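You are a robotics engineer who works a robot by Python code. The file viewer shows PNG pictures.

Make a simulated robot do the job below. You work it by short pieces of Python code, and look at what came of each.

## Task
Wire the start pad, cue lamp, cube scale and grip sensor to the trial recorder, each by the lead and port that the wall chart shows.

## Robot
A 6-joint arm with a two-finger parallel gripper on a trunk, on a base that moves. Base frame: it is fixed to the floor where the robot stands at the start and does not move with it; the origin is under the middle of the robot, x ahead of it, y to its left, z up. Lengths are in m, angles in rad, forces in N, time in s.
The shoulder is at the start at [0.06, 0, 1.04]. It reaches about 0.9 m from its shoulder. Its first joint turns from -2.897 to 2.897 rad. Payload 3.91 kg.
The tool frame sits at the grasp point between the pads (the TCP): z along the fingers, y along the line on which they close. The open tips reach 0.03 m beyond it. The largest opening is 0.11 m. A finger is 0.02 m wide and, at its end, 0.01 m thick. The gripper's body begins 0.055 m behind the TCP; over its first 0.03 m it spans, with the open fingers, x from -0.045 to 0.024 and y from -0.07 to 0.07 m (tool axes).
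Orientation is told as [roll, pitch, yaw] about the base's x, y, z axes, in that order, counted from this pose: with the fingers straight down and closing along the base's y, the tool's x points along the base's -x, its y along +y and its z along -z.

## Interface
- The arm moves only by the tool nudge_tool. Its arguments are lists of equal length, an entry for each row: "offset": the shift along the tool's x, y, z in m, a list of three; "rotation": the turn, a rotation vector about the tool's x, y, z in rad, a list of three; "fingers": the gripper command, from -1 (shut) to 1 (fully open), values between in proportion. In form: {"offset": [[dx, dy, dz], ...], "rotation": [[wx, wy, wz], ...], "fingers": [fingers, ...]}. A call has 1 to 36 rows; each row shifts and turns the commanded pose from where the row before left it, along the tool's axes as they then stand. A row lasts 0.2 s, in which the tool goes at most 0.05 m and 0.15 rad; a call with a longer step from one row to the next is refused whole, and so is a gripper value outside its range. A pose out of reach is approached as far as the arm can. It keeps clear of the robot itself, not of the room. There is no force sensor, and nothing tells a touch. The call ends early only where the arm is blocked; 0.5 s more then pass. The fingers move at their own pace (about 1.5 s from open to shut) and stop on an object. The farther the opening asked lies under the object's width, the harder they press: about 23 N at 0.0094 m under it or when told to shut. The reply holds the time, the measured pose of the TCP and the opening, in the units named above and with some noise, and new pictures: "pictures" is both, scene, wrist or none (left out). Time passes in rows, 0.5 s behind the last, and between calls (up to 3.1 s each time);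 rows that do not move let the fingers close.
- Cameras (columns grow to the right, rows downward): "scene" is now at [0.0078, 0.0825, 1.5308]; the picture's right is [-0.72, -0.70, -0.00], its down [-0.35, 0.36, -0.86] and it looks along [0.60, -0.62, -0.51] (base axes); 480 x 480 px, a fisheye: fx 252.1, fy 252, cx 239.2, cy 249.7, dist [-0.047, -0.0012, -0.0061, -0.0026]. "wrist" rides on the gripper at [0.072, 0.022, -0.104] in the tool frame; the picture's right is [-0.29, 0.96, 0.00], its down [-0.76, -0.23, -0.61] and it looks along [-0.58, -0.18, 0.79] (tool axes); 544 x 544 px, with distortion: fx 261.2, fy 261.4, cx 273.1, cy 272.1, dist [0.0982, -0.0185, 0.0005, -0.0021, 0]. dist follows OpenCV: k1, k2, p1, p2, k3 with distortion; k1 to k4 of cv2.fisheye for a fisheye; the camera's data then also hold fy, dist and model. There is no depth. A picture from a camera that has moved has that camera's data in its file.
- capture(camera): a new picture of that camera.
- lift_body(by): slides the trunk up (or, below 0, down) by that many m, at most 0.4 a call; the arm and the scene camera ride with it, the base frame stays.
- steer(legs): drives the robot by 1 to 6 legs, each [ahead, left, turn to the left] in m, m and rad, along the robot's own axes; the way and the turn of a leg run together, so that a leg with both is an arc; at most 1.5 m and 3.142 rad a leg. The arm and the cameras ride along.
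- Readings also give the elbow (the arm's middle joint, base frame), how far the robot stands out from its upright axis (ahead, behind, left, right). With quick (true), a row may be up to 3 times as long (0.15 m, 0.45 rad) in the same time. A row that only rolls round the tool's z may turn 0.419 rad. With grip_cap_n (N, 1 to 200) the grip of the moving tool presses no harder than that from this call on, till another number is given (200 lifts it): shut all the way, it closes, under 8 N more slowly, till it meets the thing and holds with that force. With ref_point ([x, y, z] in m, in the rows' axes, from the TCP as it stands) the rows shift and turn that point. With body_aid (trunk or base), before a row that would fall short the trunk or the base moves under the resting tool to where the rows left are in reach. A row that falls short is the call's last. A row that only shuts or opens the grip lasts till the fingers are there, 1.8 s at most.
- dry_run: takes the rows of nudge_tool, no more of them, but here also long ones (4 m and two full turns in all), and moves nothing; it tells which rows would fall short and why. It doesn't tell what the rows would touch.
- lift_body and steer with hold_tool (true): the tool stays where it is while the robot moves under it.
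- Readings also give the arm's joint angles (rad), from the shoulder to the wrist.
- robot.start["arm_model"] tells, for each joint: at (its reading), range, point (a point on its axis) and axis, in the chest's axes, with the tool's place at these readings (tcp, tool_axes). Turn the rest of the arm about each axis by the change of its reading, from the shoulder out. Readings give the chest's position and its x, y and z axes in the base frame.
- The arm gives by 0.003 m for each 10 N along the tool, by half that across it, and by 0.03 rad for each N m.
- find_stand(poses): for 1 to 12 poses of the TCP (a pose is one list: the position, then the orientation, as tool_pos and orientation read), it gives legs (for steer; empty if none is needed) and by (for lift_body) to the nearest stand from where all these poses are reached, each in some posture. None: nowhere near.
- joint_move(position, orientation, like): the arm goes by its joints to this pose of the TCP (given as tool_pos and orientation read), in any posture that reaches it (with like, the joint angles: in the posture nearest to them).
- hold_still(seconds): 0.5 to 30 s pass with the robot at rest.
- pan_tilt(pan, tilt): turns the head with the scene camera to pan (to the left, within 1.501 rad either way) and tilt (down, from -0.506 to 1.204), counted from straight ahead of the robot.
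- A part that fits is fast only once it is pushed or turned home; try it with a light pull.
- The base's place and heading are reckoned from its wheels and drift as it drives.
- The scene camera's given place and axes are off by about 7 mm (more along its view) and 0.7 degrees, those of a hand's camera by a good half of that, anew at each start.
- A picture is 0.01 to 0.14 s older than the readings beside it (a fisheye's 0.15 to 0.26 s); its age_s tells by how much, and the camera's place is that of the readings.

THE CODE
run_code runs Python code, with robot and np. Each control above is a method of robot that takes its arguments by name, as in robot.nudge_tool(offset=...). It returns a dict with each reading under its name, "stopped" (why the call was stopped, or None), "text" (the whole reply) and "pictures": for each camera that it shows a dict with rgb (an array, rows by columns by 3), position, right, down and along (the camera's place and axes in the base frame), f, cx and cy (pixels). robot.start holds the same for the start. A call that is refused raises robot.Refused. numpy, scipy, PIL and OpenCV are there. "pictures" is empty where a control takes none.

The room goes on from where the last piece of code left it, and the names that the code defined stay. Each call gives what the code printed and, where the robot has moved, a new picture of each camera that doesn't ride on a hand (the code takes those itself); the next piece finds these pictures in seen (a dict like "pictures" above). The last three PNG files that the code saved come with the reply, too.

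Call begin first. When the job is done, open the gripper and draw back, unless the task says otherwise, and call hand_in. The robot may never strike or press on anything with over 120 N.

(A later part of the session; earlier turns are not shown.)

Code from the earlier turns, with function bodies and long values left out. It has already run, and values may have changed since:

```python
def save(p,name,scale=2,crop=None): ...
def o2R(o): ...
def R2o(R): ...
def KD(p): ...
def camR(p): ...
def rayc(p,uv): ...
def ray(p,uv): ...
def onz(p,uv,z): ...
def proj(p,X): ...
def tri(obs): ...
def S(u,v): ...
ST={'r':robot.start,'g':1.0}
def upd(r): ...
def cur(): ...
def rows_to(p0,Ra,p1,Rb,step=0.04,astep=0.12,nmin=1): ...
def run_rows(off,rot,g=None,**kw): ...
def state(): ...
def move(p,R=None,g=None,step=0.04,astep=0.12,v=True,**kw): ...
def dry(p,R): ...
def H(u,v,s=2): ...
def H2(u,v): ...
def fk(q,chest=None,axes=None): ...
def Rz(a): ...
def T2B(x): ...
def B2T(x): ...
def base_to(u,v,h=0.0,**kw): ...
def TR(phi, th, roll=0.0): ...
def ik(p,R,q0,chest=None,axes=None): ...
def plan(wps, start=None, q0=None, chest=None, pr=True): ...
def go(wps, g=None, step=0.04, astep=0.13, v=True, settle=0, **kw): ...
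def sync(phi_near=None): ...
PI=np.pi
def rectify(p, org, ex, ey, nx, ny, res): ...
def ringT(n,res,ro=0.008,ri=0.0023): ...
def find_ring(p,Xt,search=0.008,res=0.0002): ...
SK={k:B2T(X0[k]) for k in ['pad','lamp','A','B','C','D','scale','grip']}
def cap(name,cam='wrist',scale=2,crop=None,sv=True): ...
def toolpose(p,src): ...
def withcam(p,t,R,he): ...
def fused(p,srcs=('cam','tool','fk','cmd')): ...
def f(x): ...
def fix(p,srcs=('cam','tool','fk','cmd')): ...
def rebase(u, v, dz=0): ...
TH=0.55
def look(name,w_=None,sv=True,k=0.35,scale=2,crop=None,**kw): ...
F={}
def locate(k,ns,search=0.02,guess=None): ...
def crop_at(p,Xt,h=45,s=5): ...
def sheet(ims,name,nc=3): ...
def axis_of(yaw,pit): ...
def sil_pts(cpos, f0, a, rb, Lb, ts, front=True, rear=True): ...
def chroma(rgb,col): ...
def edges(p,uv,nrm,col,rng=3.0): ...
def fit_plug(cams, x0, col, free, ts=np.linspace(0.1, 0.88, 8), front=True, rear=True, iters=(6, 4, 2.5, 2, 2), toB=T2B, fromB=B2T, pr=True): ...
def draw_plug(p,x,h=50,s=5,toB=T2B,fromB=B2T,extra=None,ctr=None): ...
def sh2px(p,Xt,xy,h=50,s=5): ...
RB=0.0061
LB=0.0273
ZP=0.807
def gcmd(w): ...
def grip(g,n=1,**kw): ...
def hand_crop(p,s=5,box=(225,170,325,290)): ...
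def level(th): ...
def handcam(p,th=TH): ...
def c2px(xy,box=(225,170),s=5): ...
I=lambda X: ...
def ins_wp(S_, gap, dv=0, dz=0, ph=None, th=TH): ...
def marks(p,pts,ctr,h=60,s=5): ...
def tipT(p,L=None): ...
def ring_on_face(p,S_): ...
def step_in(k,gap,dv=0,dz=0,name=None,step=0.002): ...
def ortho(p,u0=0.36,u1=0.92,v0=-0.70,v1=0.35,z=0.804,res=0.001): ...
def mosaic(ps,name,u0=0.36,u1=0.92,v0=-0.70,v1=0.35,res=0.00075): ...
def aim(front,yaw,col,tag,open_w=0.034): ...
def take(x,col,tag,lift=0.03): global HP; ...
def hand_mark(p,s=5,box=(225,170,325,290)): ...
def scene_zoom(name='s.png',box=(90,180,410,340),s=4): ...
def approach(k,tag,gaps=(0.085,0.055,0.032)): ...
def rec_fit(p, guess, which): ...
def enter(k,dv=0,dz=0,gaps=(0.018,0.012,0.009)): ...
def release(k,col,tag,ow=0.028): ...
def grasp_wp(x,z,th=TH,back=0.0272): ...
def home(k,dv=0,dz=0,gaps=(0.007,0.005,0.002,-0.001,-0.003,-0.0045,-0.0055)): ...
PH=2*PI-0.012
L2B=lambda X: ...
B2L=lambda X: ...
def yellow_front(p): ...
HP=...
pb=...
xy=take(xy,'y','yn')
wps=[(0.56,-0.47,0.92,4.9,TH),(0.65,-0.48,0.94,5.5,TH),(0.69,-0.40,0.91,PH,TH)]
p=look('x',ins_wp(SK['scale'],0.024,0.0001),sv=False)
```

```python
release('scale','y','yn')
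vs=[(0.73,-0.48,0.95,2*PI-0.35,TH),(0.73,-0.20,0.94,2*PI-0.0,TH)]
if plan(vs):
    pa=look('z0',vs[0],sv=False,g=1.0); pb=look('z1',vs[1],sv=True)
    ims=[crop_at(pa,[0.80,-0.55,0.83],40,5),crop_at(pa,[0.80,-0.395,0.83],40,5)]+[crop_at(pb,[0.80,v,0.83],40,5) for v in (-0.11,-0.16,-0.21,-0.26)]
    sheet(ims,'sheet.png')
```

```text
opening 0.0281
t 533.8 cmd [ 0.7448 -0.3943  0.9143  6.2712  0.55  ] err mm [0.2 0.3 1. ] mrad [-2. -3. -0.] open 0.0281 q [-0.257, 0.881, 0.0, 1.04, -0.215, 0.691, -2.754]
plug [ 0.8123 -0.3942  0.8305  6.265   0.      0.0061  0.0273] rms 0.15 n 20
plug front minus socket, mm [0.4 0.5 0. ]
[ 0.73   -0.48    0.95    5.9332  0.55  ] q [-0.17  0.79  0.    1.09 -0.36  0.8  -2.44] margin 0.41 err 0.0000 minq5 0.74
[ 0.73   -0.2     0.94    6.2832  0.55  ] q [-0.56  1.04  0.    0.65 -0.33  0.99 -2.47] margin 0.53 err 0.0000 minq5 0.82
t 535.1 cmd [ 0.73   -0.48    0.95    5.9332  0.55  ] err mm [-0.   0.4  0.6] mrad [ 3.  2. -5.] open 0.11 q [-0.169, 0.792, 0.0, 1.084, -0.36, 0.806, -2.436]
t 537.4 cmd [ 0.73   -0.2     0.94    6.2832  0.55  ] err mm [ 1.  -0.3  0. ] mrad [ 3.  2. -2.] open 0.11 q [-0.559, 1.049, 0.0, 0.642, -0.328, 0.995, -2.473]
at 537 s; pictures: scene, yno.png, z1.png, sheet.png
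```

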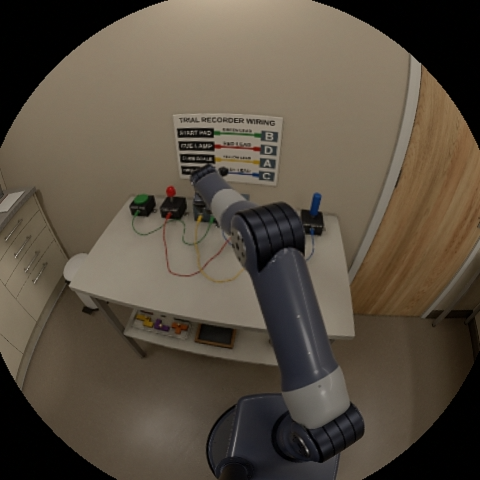

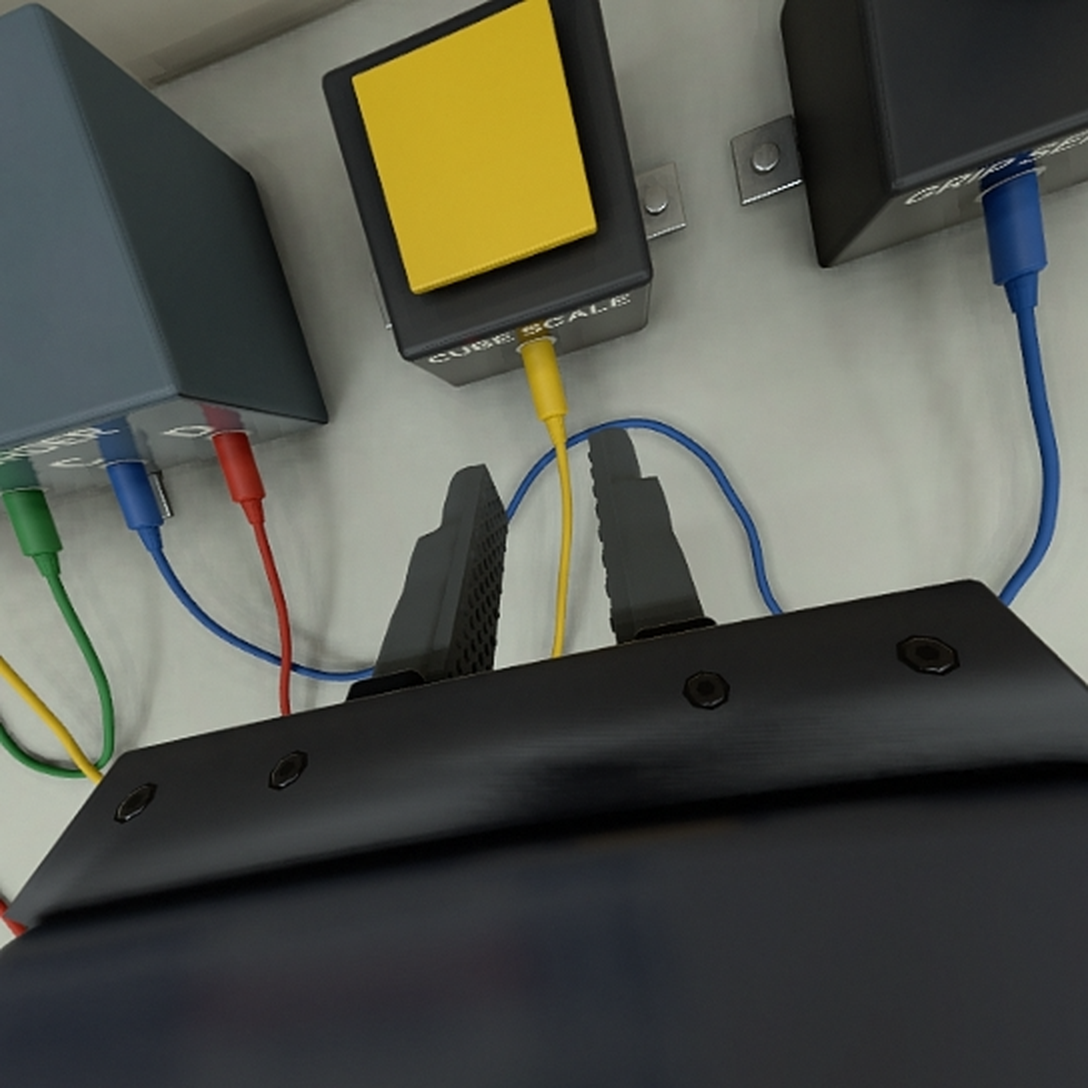

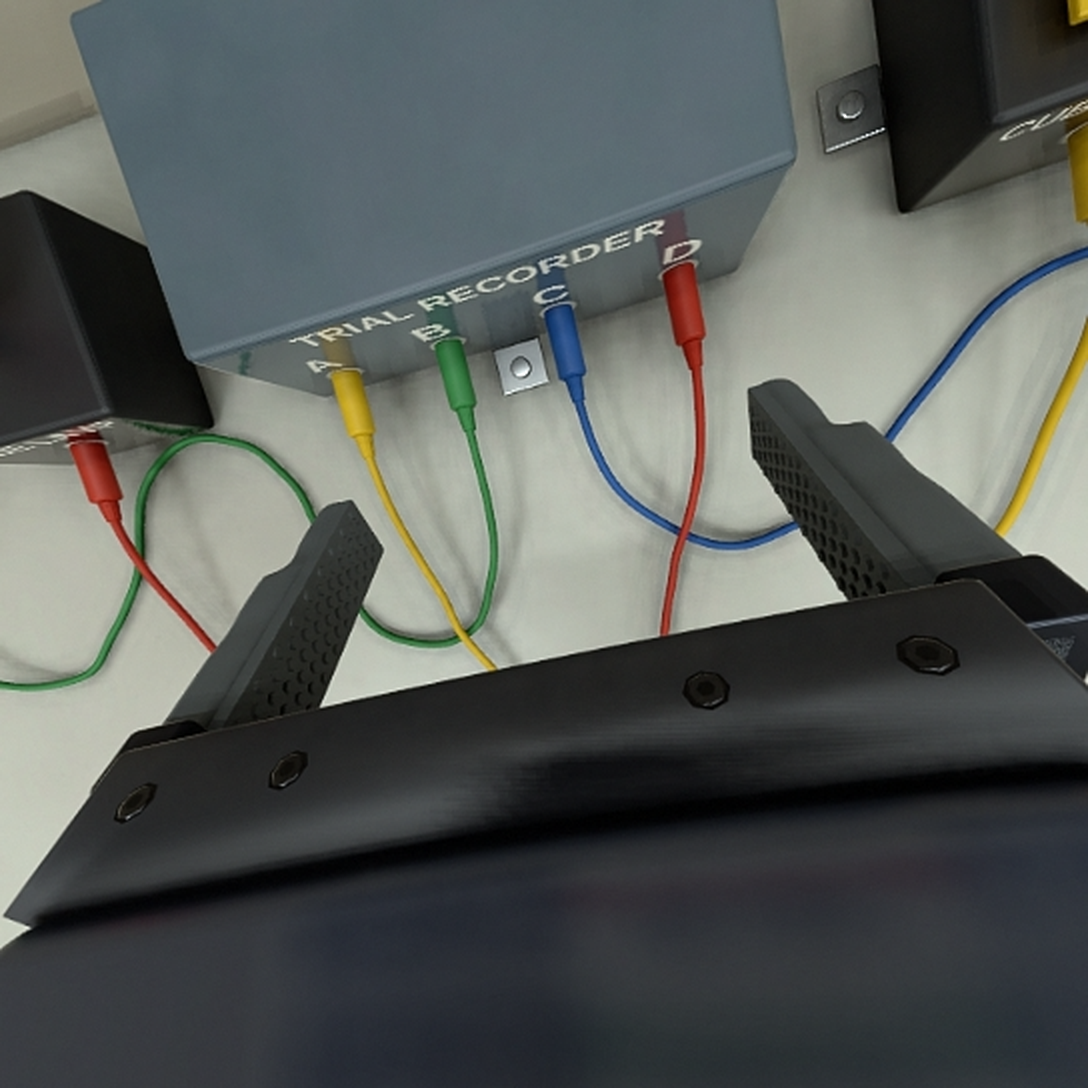

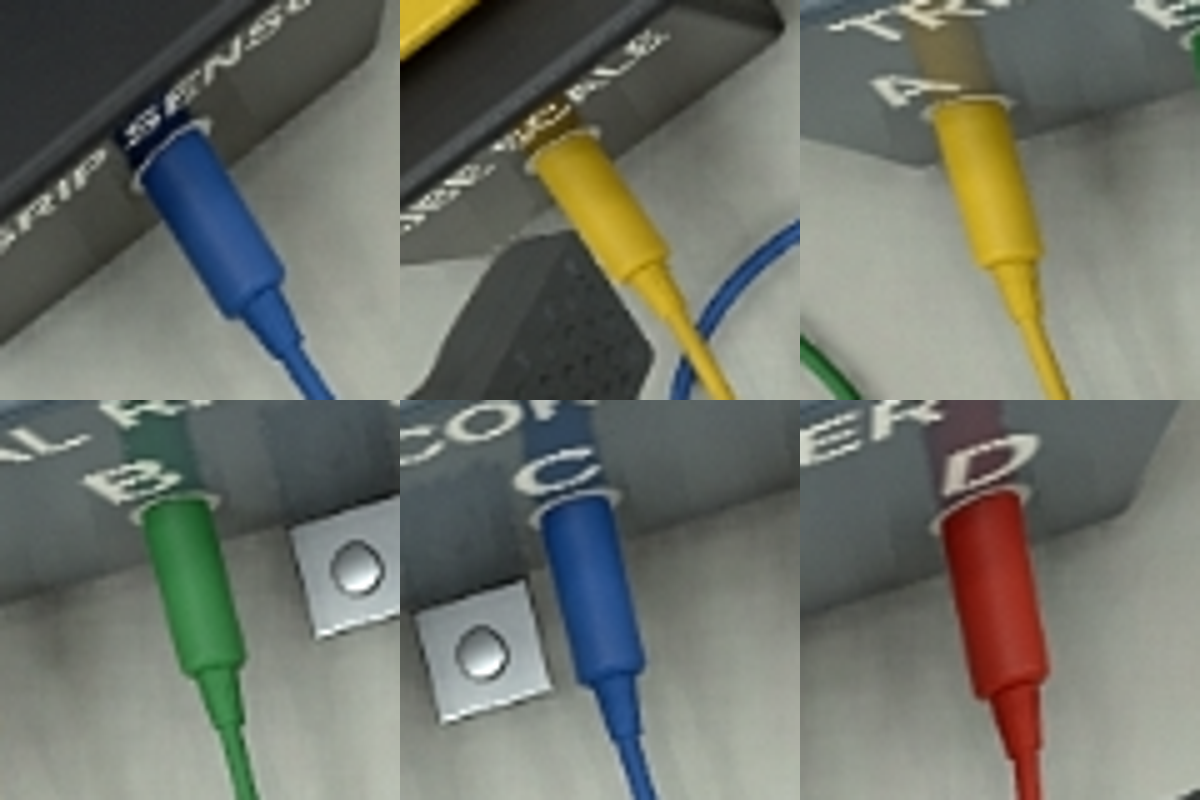

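```python
go((0.60,-0.33,1.02,2*PI-0.3,0.45))
rebase(0.025,-0.12)
vs=[(0.73,0.10,0.95,2*PI,TH)]
if plan(vs):
    pc=look('z2',vs[0],sv=True)
    sheet([crop_at(pc,[0.803,0.178,0.83],40,6),crop_at(pc,[0.803,0.024,0.83],40,6)],'sheet.png')
wb=[(0.60,0.0,1.04,2*PI-0.5,0.35),(0.42,-0.2,1.08,PI+0.5,0.0),(0.28,-0.47,1.10,PI,0.0)]
if plan(wb): go(wb)
upd(robot.pan_tilt(pan=-0.15,tilt=0.75)); upd(robot.hold_still(seconds=3)); scene_zoom(box=(100,110,400,400),s=4); state()
```

```text
t 539.1 cmd [ 0.6    -0.33    1.02    5.9832  0.45  ] err mm [-2.1  1.1  0.8] mrad [ 1. -1. -2.] open 0.11 q [-0.497, 0.543, 0.0, 1.244, -0.361, 1.056, -2.218]
t 541.8 pos [0.6018, -0.0446, 1.02] ori [0.0, 0.451, 2.636] open 0.11 q [-0.499, 0.545, 0.0, 1.239, -0.361, 1.059, -2.218] base [-0.0007, -0.131, -0.213] chest z 0.9778
base in table frame [ 0.0258 -0.1284  0.    ] -0.009500000000000008
sync [0.5984 0.0778 1.02   5.9811 0.451 ]
[0.73   0.1    0.95   6.2832 0.55  ] q [-0.4   0.88  0.    0.92 -0.27  0.84 -2.62] margin 0.39 err 0.0000 minq5 0.84
t 543.8 cmd [0.73   0.1    0.95   6.2832 0.55  ] err mm [-1.3 -1.3 -1.3] mrad [ 1.  1. -2.] open 0.11 q [-0.401, 0.88, 0.0, 0.929, -0.269, 0.836, -2.618]
[0.6    0.     1.04   5.7832 0.35  ] q [-0.35  0.51  0.    1.2  -0.28  1.2  -2.24] margin 0.51 err 0.0000 minq5 0.92
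[ 0.42   -0.2     1.08    3.6416  0.    ] q [ 0.21  0.11  0.    1.54  0.    1.49 -0.72] margin 0.50 err 0.0000 minq5 1.27
[ 0.28   -0.47    1.1     3.1416  0.    ] q [ 1.05  0.25  0.    1.33  0.    1.56 -1.06] margin 0.45 err 0.0000 minq5 1.50
t 550.5 cmd [ 0.28   -0.47    1.1     3.1416  0.    ] err mm [-1.4 -2.5  0. ] mrad [ 2.  4. -4.] open 0.11 q [1.051, 0.255, 0.0, 1.326, 0.0, 1.564, -1.056]
t 554.7 pos [0.1775, -0.5191, 1.0999] ori [0.003, -0.001, -0.205] open 0.11 q [1.051, 0.255, 0.0, 1.328, 0.0, 1.562, -1.059] base [-0.0007, -0.1311, -0.213] chest z 0.9784
at 555 s; pictures: scene, z2.png, sheet.png, s.png
```

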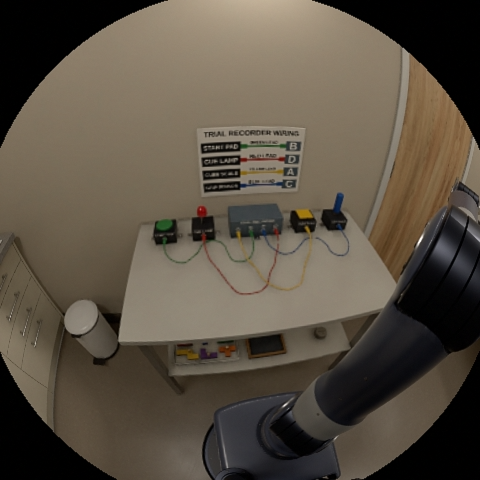

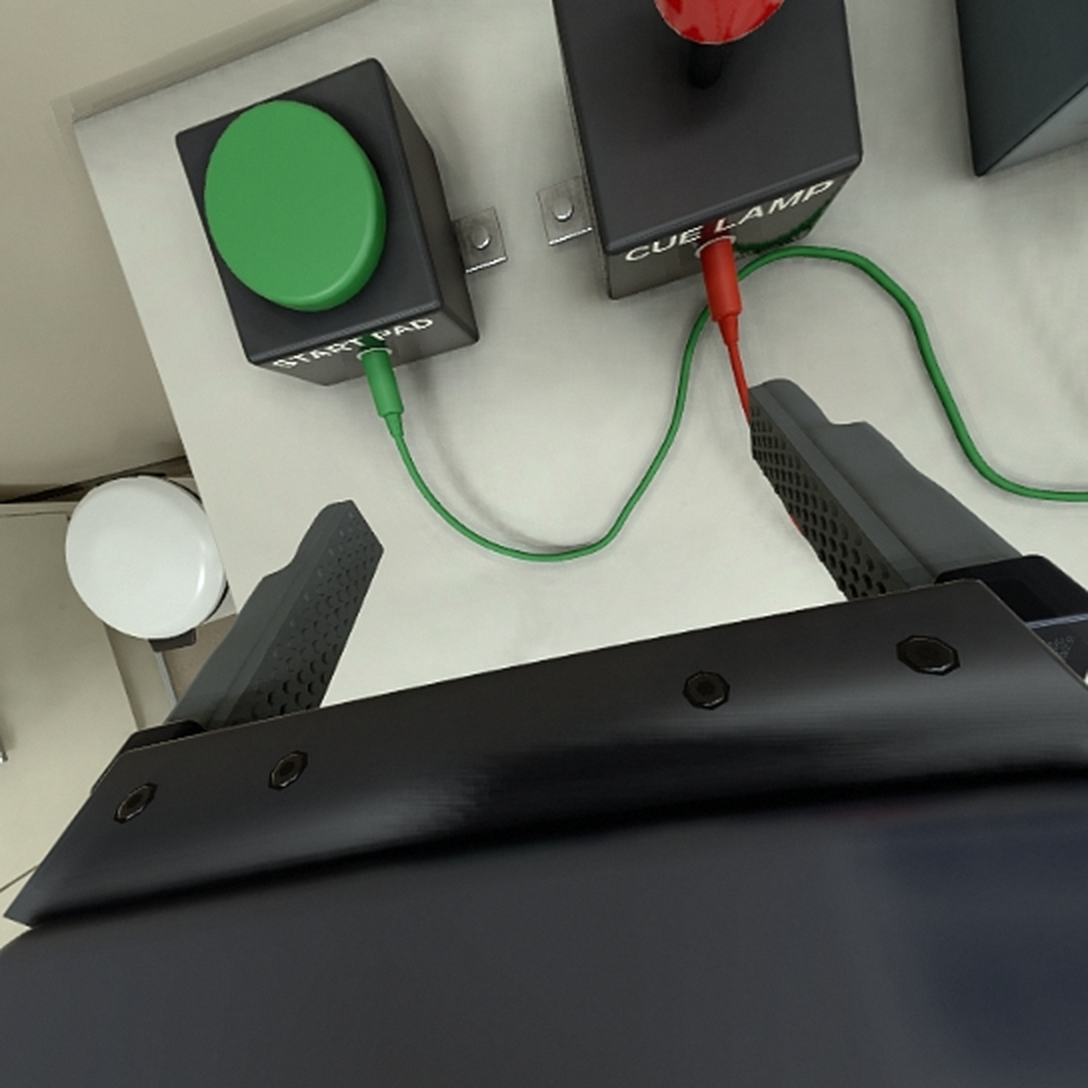

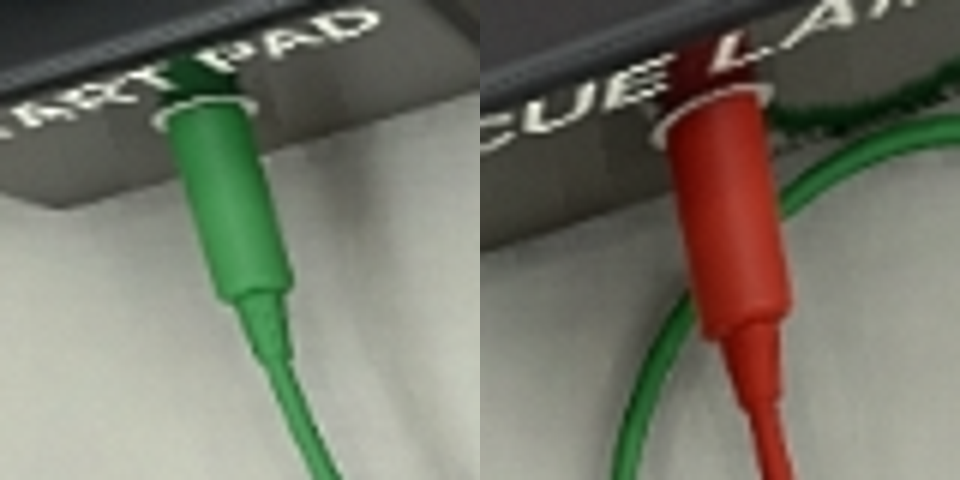

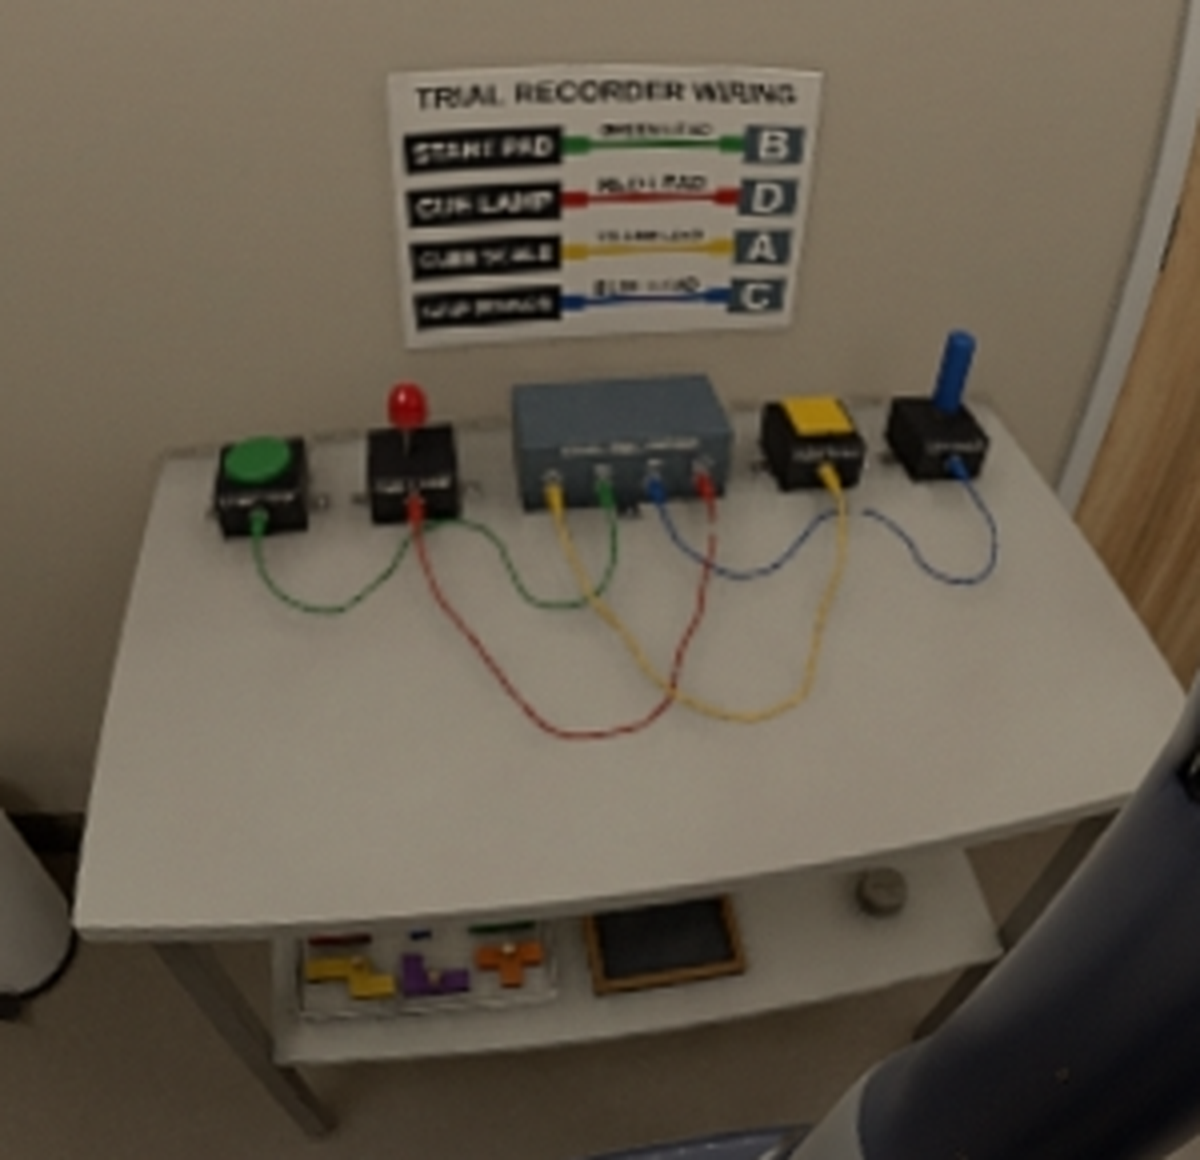

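Request:
hand_in()

```text
Handed in.
```

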